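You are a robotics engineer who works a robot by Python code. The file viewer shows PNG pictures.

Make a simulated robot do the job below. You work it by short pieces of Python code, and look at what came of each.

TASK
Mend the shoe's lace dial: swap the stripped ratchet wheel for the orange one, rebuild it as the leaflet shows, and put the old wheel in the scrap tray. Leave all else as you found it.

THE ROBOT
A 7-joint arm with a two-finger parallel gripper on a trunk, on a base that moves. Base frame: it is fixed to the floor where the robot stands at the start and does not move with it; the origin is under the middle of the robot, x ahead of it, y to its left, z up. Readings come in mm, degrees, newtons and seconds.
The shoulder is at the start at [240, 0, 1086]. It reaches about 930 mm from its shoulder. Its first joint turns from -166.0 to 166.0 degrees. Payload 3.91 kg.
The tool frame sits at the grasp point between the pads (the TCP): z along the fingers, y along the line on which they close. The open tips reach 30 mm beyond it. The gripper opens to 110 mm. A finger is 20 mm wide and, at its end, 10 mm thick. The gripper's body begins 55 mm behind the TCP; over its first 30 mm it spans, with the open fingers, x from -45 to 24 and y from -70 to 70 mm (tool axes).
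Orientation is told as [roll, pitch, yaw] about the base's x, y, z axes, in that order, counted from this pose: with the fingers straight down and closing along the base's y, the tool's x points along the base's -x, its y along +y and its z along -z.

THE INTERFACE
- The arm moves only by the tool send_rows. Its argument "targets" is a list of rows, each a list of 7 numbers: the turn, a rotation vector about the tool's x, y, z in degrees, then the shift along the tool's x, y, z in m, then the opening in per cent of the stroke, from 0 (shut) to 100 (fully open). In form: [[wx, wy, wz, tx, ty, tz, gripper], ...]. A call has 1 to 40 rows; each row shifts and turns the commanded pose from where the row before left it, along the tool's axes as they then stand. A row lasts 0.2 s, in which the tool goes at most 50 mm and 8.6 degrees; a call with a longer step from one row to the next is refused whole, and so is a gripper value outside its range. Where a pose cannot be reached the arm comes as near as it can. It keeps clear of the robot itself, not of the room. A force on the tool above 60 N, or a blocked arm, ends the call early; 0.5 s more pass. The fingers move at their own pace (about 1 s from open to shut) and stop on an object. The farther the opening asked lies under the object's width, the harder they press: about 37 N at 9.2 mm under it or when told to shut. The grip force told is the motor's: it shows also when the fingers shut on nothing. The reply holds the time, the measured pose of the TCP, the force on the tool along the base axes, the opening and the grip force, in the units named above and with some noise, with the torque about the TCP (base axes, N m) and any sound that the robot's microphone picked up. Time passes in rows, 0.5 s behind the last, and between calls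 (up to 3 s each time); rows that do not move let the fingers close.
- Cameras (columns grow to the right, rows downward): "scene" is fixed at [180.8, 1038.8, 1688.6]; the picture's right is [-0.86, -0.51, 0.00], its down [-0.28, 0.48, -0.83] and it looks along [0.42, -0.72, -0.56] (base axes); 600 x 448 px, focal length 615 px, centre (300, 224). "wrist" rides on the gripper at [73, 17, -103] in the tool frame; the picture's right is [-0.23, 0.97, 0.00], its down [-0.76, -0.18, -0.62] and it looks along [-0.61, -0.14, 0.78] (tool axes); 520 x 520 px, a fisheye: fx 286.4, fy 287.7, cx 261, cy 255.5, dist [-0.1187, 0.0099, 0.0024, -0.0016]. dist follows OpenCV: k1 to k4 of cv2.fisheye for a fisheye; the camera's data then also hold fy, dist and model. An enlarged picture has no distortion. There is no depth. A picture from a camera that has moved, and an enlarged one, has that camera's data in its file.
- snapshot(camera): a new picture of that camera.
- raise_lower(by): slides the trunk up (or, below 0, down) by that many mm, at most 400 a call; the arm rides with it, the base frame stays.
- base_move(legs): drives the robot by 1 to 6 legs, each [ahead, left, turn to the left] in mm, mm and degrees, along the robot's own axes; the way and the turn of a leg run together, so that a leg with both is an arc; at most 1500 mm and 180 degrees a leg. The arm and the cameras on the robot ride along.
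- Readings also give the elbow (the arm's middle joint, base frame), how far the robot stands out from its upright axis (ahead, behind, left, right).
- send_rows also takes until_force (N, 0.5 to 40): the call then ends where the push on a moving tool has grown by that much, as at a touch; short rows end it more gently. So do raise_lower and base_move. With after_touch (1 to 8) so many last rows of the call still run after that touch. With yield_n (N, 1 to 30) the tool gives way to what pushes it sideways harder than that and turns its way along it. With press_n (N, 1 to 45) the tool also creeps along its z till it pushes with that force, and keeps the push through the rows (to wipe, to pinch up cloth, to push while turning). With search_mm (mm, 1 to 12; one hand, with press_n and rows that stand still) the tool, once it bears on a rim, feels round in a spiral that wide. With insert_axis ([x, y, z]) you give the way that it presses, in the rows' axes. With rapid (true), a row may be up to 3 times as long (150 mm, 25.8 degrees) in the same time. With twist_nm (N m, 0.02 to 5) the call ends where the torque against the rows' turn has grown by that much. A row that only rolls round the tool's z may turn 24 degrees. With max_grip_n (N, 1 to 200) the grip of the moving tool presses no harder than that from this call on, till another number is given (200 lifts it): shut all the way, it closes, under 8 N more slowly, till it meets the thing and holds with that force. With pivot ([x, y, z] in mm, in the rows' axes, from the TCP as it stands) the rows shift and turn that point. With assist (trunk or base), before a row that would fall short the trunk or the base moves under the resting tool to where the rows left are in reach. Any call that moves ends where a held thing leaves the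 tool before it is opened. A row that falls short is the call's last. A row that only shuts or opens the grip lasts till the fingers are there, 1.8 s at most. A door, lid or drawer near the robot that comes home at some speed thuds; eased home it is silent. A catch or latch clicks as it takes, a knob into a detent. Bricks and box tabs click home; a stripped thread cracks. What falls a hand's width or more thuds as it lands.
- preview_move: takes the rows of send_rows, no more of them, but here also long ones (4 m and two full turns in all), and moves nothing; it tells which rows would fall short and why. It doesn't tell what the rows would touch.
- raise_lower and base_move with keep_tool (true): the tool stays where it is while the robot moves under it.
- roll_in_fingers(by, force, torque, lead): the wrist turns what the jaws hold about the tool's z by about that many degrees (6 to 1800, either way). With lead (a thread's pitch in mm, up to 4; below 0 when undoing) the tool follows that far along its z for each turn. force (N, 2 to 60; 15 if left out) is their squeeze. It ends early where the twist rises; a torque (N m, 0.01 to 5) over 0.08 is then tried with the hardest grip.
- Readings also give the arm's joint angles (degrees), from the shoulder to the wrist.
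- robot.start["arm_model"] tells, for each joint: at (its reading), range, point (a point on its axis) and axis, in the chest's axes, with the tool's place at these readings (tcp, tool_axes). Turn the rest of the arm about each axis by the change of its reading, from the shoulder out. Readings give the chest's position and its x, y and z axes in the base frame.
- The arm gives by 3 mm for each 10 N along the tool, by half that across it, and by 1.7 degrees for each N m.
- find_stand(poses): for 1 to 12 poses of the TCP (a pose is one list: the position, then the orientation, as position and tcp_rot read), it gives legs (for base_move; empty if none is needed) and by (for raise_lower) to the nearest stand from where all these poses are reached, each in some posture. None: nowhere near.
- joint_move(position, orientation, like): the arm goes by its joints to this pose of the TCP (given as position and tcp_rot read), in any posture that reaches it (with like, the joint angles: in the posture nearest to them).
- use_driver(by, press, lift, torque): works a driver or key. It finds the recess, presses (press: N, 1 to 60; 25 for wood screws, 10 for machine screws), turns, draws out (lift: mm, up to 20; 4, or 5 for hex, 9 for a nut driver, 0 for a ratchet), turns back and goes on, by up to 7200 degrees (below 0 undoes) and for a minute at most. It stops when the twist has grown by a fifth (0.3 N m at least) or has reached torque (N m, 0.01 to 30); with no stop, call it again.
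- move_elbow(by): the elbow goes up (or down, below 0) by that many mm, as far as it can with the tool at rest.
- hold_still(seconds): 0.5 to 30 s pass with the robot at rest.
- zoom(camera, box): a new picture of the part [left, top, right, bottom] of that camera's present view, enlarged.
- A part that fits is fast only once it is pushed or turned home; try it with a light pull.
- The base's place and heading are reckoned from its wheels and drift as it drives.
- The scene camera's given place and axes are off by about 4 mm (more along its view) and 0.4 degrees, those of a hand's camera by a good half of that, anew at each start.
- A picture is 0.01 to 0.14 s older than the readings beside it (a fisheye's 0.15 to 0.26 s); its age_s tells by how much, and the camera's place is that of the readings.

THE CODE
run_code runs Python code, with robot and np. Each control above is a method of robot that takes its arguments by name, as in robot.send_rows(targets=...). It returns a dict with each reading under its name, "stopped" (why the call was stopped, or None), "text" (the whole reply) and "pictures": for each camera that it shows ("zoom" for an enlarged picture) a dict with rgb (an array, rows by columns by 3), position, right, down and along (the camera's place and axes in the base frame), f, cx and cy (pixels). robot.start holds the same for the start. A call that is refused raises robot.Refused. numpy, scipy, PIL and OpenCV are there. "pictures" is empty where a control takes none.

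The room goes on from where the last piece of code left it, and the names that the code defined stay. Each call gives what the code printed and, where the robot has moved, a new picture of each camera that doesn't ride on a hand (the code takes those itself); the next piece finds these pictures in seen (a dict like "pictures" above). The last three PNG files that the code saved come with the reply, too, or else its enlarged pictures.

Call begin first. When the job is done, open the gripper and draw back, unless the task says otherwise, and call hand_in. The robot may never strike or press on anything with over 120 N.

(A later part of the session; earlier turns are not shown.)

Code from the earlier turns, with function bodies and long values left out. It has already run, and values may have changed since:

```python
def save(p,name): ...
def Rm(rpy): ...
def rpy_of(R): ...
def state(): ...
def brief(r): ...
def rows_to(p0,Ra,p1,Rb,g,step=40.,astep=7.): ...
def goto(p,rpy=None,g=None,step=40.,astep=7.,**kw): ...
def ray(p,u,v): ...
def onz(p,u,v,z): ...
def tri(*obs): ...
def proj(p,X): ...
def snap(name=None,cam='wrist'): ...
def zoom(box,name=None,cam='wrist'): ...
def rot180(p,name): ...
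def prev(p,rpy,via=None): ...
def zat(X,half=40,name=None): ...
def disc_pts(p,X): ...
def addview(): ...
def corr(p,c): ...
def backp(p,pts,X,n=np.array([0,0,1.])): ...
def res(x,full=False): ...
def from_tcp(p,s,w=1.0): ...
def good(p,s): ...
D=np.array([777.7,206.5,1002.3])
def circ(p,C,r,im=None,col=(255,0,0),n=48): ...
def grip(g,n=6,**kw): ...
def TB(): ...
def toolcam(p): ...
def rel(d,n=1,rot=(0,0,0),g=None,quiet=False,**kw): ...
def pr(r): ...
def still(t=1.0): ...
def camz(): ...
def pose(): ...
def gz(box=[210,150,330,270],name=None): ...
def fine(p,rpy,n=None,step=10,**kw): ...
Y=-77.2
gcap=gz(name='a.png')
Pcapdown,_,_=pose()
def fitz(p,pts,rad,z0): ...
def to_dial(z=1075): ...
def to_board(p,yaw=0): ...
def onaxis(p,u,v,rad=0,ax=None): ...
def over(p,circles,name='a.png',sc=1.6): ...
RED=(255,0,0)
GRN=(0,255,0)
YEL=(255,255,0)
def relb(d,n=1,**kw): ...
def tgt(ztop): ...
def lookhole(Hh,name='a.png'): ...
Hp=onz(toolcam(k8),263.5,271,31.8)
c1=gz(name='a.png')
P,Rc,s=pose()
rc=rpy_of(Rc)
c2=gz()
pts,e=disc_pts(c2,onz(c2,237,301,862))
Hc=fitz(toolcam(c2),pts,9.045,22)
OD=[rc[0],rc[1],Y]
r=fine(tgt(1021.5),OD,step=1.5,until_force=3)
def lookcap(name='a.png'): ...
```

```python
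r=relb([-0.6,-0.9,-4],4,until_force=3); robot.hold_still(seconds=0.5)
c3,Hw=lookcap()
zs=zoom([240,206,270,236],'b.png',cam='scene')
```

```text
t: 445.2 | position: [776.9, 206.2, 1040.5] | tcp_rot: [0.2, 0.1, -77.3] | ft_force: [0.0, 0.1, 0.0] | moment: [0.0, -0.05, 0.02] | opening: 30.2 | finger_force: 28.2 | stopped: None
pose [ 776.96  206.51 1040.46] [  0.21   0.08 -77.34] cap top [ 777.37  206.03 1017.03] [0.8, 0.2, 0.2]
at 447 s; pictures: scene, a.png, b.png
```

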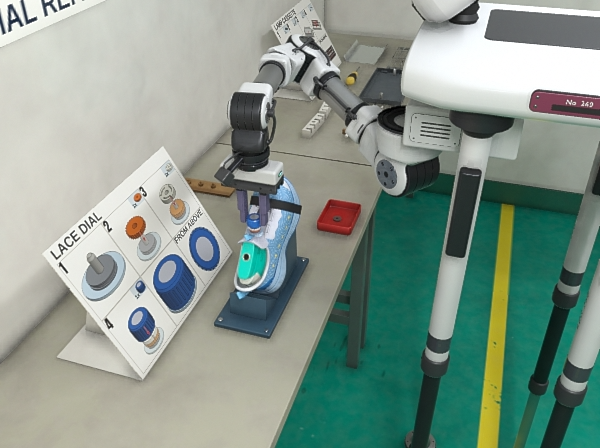

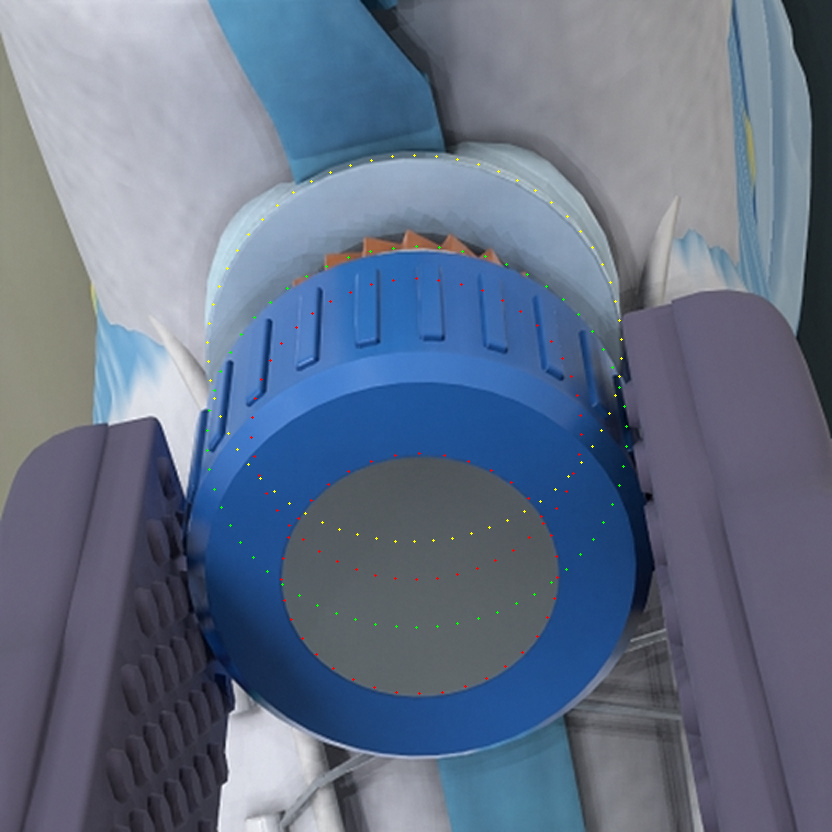

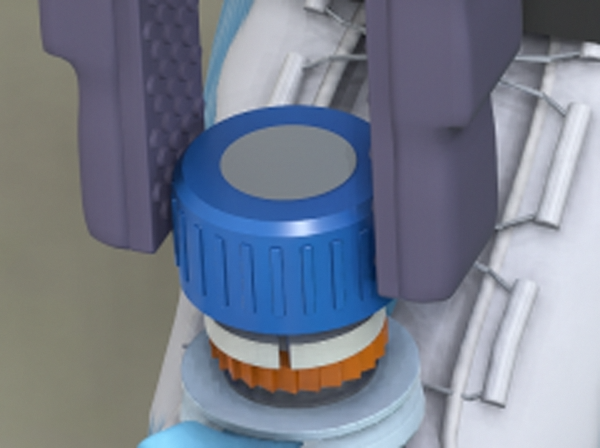

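```python
r=relb([0,-0.1,-18],26,until_force=4); pr(r); s=still(1); print(brief(s))
c4,Hw=lookcap()
zs=zoom([240,210,270,240],'b.png',cam='scene')
```

```text
t: 453.1 | position: [776.6, 205.4, 1024.5] | tcp_rot: [0.2, 0.0, -77.3] | ft_force: [0.7, -0.7, -0.3] | moment: [-0.02, -0.01, -0.02] | opening: 30.2 | finger_force: 28.4 | stopped: stopped in row 26: the force on the tool changed by as much as was asked; the commanded pose now lies on the row's line, as far along as the tool got
t: 453.1
position: [776.6, 205.4, 1024.5]
tcp_rot: [0.2, 0.0, -77.3]
ft_force: [0.7, -0.7, -0.3]
moment: [-0.02, -0.01, -0.02]
opening: 30.2
finger_force: 28.4
stopped in row 26: the force on the tool changed by as much as was asked; the commanded pose now lies on the row's line, as far along as the tool got
t: 454.1 | position: [776.7, 205.4, 1024.5] | tcp_rot: [0.2, 0.0, -77.3] | ft_force: [-0.1, -0.9, 0.3] | moment: [0.05, 0.03, -0.03] | opening: 30.2 | finger_force: 28.8 | stopped: None
pose [ 776.98  205.35 1024.82] [ 2.500e-01  7.000e-02 -7.729e+01] cap top [ 777.4   204.88 1001.38] [0.7, -0.4, 0.9]
at 455 s; pictures: scene, a.png, b.png
```

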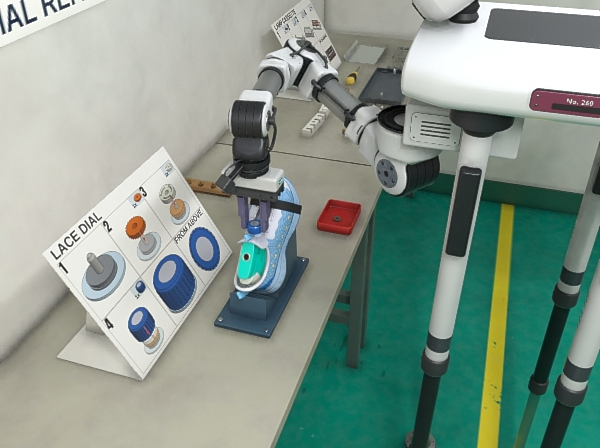

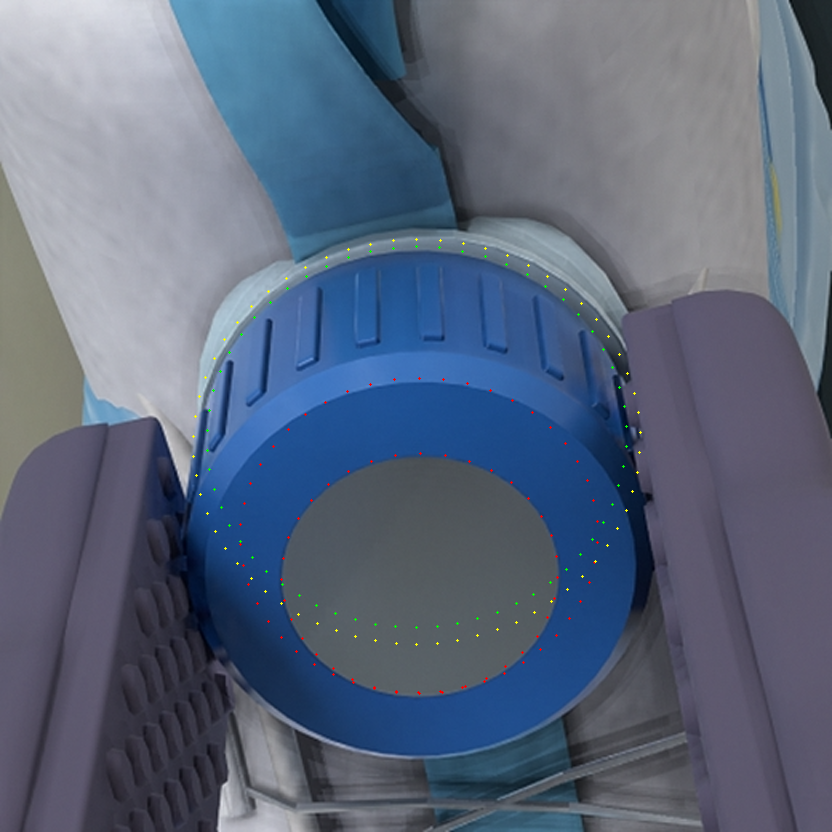

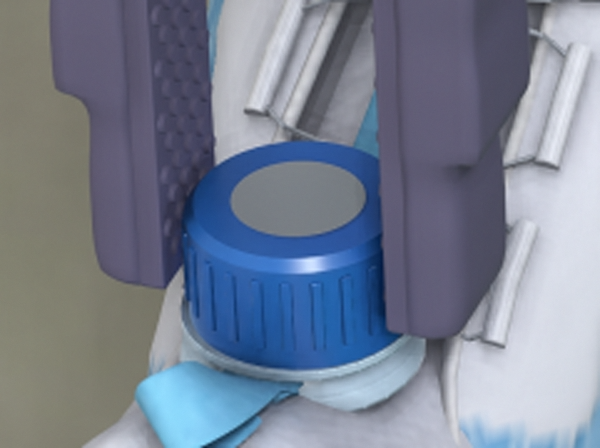

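```python
def heard(r): return [l for l in r['text'].split('\n') if 'heard' in l]
r=relb([0.3,0.6,0],1); print(heard(r))
for i in range(12):
    r=rel([0,0,0.6],1,quiet=True); s=still(0.8); print(i,s['position'],s['ft_force'],s['opening'],heard(r),heard(s))
    if heard(r) or heard(s) or s['ft_force'][2]>16: break
zs=zoom([240,210,270,240],'b.png',cam='scene')
```

```text
t: 456.0 | position: [777.4, 205.6, 1025.2] | tcp_rot: [0.2, 0.0, -77.3] | ft_force: [-0.7, -0.3, 1.4] | moment: [-0.01, 0.04, 0.0] | opening: 30.2 | finger_force: 28.8 | stopped: None
[]
0 [777.1, 207.0, 1025.4] [-0.2, -0.3, 2.5] 30.2 [] []
1 [777.1, 207.1, 1025.4] [0.8, 0.1, 3.1] 30.2 [] []
2 [777.2, 206.7, 1025.4] [-0.6, 1.7, 5.1] 30.2 [] []
3 [777.3, 206.6, 1025.4] [-0.3, 0.9, 4.7] 30.2 [] []
4 [777.3, 206.7, 1025.4] [0.1, -0.7, 7.0] 30.2 [] []
5 [777.3, 206.5, 1025.5] [0.9, -0.9, 10.9] 30.2 ['heard: snap'] []
at 463 s; pictures: scene, b.png
```

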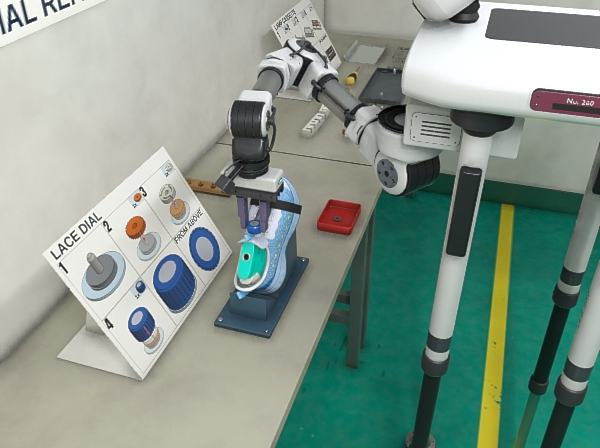

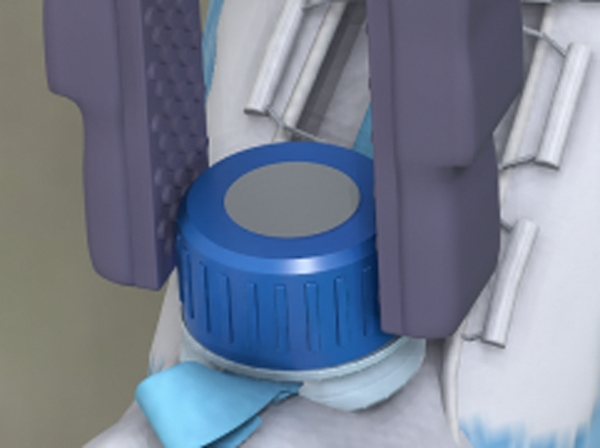

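```python
popped=False
for i in range(16):
    r=rel([0,0,-0.35],1,quiet=True); s=still(1.5); print(i,s['position'],s['ft_force'],s.get('mean force'),heard(r),heard(s))
    fz=(s.get('mean force') or s['ft_force'])[2]
    if heard(r) or heard(s): popped=True; break
    if fz<-1.3: break
print('popped',popped)
zs=zoom([240,210,270,240],'b.png',cam='scene')
```

```text
0 [777.3, 206.5, 1025.5] [0.9, -1.4, 10.5] [-0.05, -1.06, 10.36] [] []
1 [777.3, 206.5, 1025.5] [-2.9, -1.9, 7.6] [-2.19, -1.95, 7.36] [] []
2 [777.7, 206.6, 1027.1] [0.3, -1.1, 7.5] [0.01, -1.07, 7.71] [] []
3 [777.7, 206.6, 1027.1] [-0.1, -1.9, 7.6] [0.26, -0.8, 7.77] [] []
4 [777.7, 206.6, 1027.1] [0.2, -1.2, 7.4] [-0.08, -0.99, 7.66] [] []
5 [777.6, 206.4, 1027.2] [-0.2, -1.7, 5.9] [-0.03, -1.08, 5.5] [] []
6 [777.6, 206.4, 1027.2] [-0.3, -0.4, 4.9] [-0.19, -0.99, 5.34] [] []
7 [777.6, 206.4, 1027.2] [-0.2, -1.2, 5.3] [0.19, -1.05, 5.54] [] []
8 [777.6, 206.4, 1027.2] [-0.6, -1.1, 4.5] [-0.29, -0.93, 5.35] [] []
9 [777.6, 206.5, 1027.2] [1.6, -3.1, 2.6] [1.51, -2.9, 2.42] [] []
10 [777.6, 206.5, 1027.2] [1.8, -2.4, 2.9] [1.49, -2.76, 2.68] [] []
11 [777.6, 206.5, 1027.2] [0.7, -2.1, 0.0] [1.41, -2.61, 0.04] [] []
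12 [777.6, 206.5, 1027.2] [-1.5, -4.6, 1.5] [-1.12, -3.85, 0.36] [] []
13 [777.6, 206.5, 1027.2] [-1.2, -4.3, 0.1] [-1.21, -4.28, 0.2] [] []
14 [777.6, 206.5, 1027.2] [-0.9, -4.1, 0.2] [-0.96, -3.9, 0.18] [] []
15 [777.7, 206.5, 1027.2] [-2.9, -1.4, -2.5] [-2.52, -1.46, -2.89] [] []
popped False
at 492 s; pictures: scene, b.png
```

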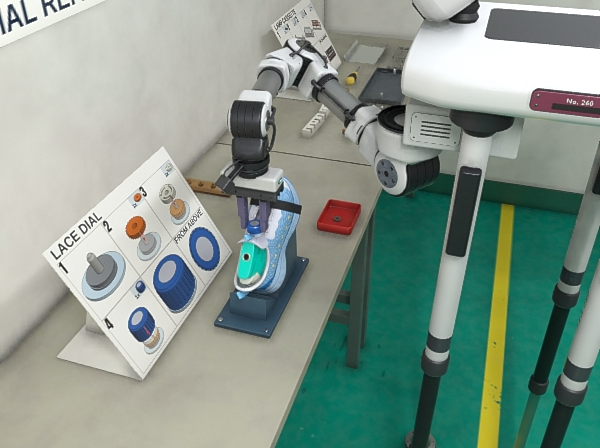

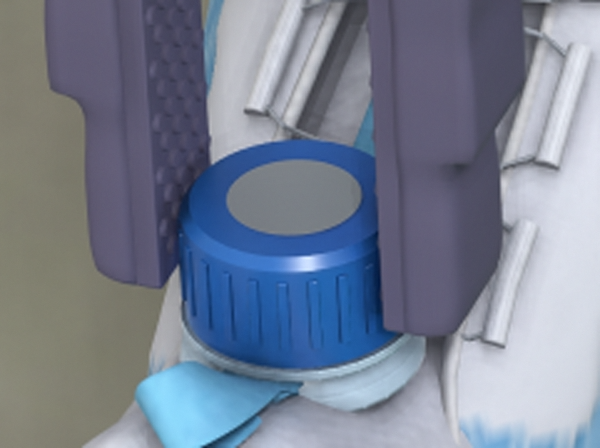

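```python
for i in range(10):
    r=rel([0,0,0.5],1,quiet=True); s=still(1.0); print(i,s.get('mean force'),heard(r),heard(s))
    if s['mean force'][2]>3: break
r=grip(42,8,max_grip_n=200); pr(r)
r=rel([0,0,-20],8); print(heard(r))
r=rel([0,0,-30],4); print(heard(r))
r=grip(100,6)
r=fine([778,208,1075],[0,0,Y]); robot.hold_still(seconds=0.5)
s=state(); pf=good(zat(D,45,'a.png'),s); pts,e=disc_pts(pf,D); print(fitz(pf,pts,9.045,1002))
r=goto([778,208,1150],[0,0,Y])
zs1=zoom([225,197,285,257],'b.png',cam='scene')
```

```text
0 [-2.43, -1.55, -2.16] [] []
1 [-2.42, -1.78, 0.12] [] []
2 [-2.39, -1.42, 3.1] [] []
t: 498.9 | position: [777.6, 206.4, 1027.2] | tcp_rot: [0.1, 0.1, -76.9] | ft_force: [-0.4, -0.2, -0.3] | moment: [0.01, 0.02, 0.01] | opening: 46.0 | finger_force: 0.1 | stopped: None
t: 498.9
position: [777.6, 206.4, 1027.2]
tcp_rot: [0.1, 0.1, -76.9]
ft_force: [-0.4, -0.2, -0.3]
mean force: [-0.02, 0.13, 0.05]
moment: [0.01, 0.02, 0.01]
opening: 46.0
finger_force: 0.1
t: 500.8 | position: [777.0, 206.7, 1043.3] | tcp_rot: [0.1, 0.0, -76.9] | ft_force: [0.4, -1.0, 0.2] | moment: [0.0, -0.01, 0.02] | opening: 46.0 | finger_force: 0.0 | stopped: None
[]
t: 502.0 | position: [776.8, 206.5, 1074.9] | tcp_rot: [0.1, 0.1, -77.0] | ft_force: [-0.7, -0.7, -0.4] | moment: [-0.02, 0.04, -0.01] | opening: 46.0 | finger_force: 0.1 | stopped: None
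[]
t: 504.6 | position: [776.8, 206.5, 1074.8] | tcp_rot: [0.1, 0.1, -77.0] | ft_force: [0.3, 1.0, 0.3] | moment: [-0.01, 0.02, 0.0] | opening: 109.9 | finger_force: 0.0 | stopped: None
t: 505.6 | position: [778.4, 208.2, 1075.5] | tcp_rot: [0.1, 0.1, -77.0] | ft_force: [-0.2, 0.0, 0.0] | moment: [0.0, -0.01, 0.01] | opening: 109.9 | finger_force: 0.0 | stopped: None
[ 777.65484083  206.35149282 1002.24884624]
t: 508.1 | position: [777.4, 207.4, 1150.8] | tcp_rot: [-0.3, -0.1, -77.6] | ft_force: [-0.4, -0.4, -0.4] | moment: [-0.02, -0.01, -0.03] | opening: 109.9 | finger_force: 0.1 | stopped: None
at 508 s; pictures: scene, a.png, b.png
```

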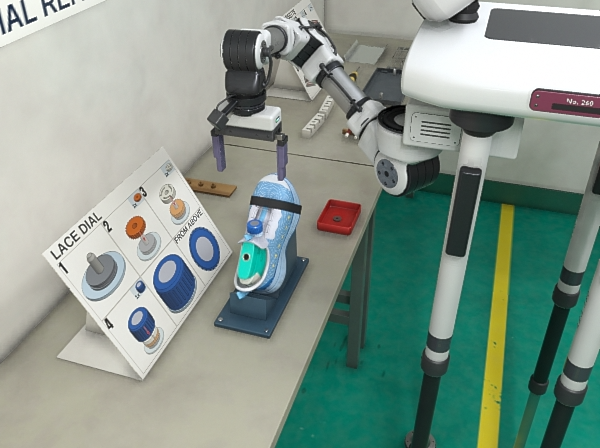

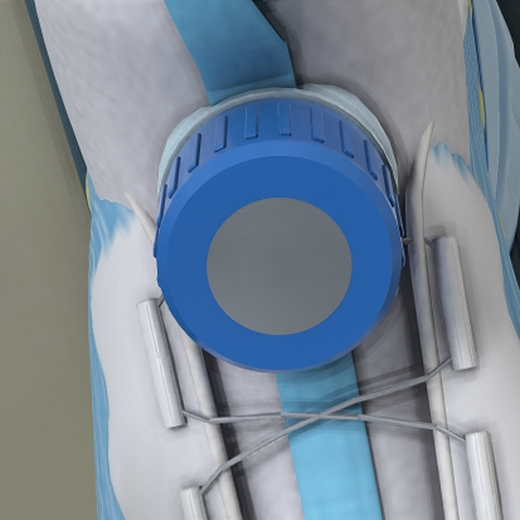

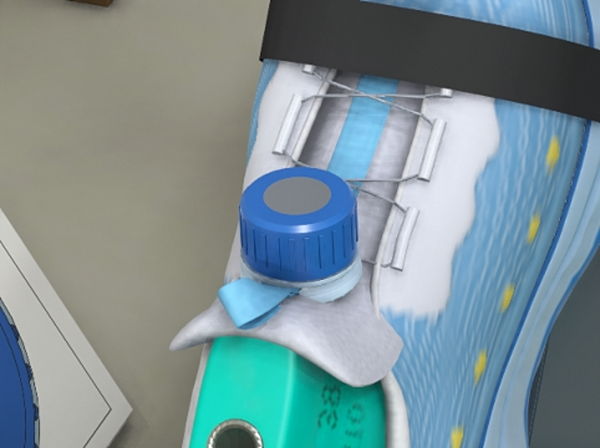

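```python
r=goto([850,60,1230],[0,0,0]); pr(r)
robot.hold_still(seconds=2)
z=zoom([170,150,380,350],'a.png',cam='scene')
z=zoom([305,180,375,250],'b.png',cam='scene')
```

```text
t: 511.4 | position: [852.6, 61.8, 1227.8] | tcp_rot: [0.0, -0.2, 0.4] | ft_force: [-0.1, -0.6, 0.6] | moment: [0.01, -0.01, 0.0] | opening: 109.9 | finger_force: 0.1 | stopped: None
t: 511.4
position: [852.6, 61.8, 1227.8]
tcp_rot: [0.0, -0.2, 0.4]
ft_force: [-0.1, -0.6, 0.6]
moment: [0.01, -0.01, 0.0]
opening: 109.9
finger_force: 0.1
at 513 s; pictures: scene, a.png, b.png
```

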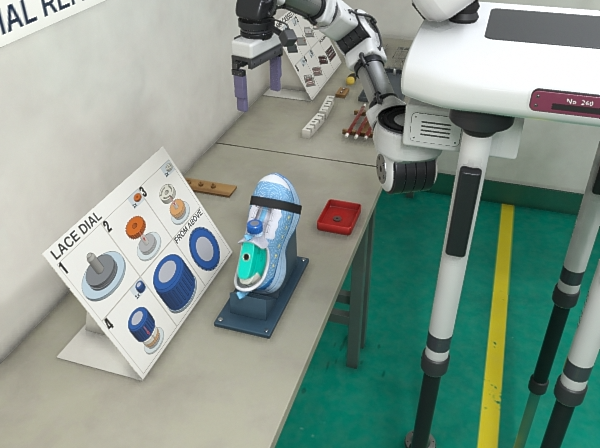

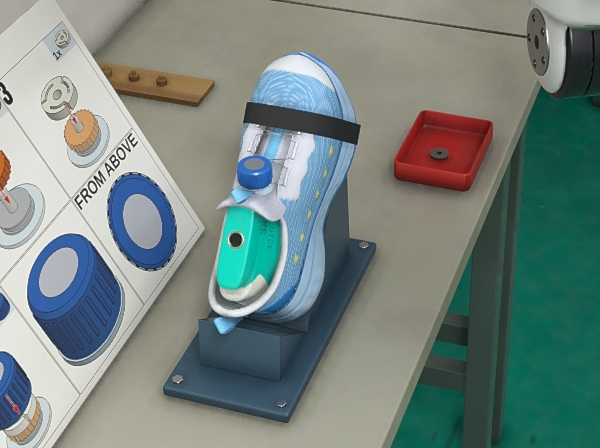

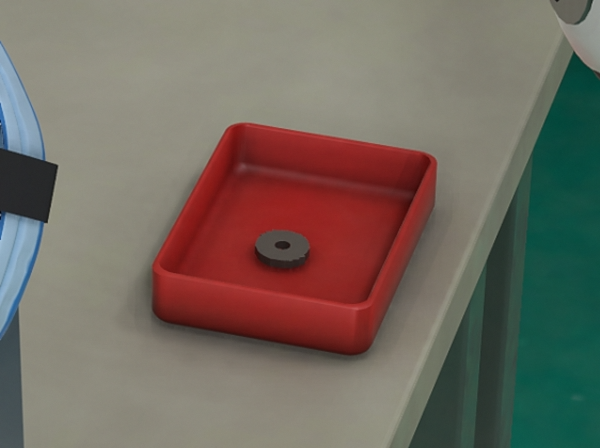

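Request:
hand_in()

```text
Handed in.
```

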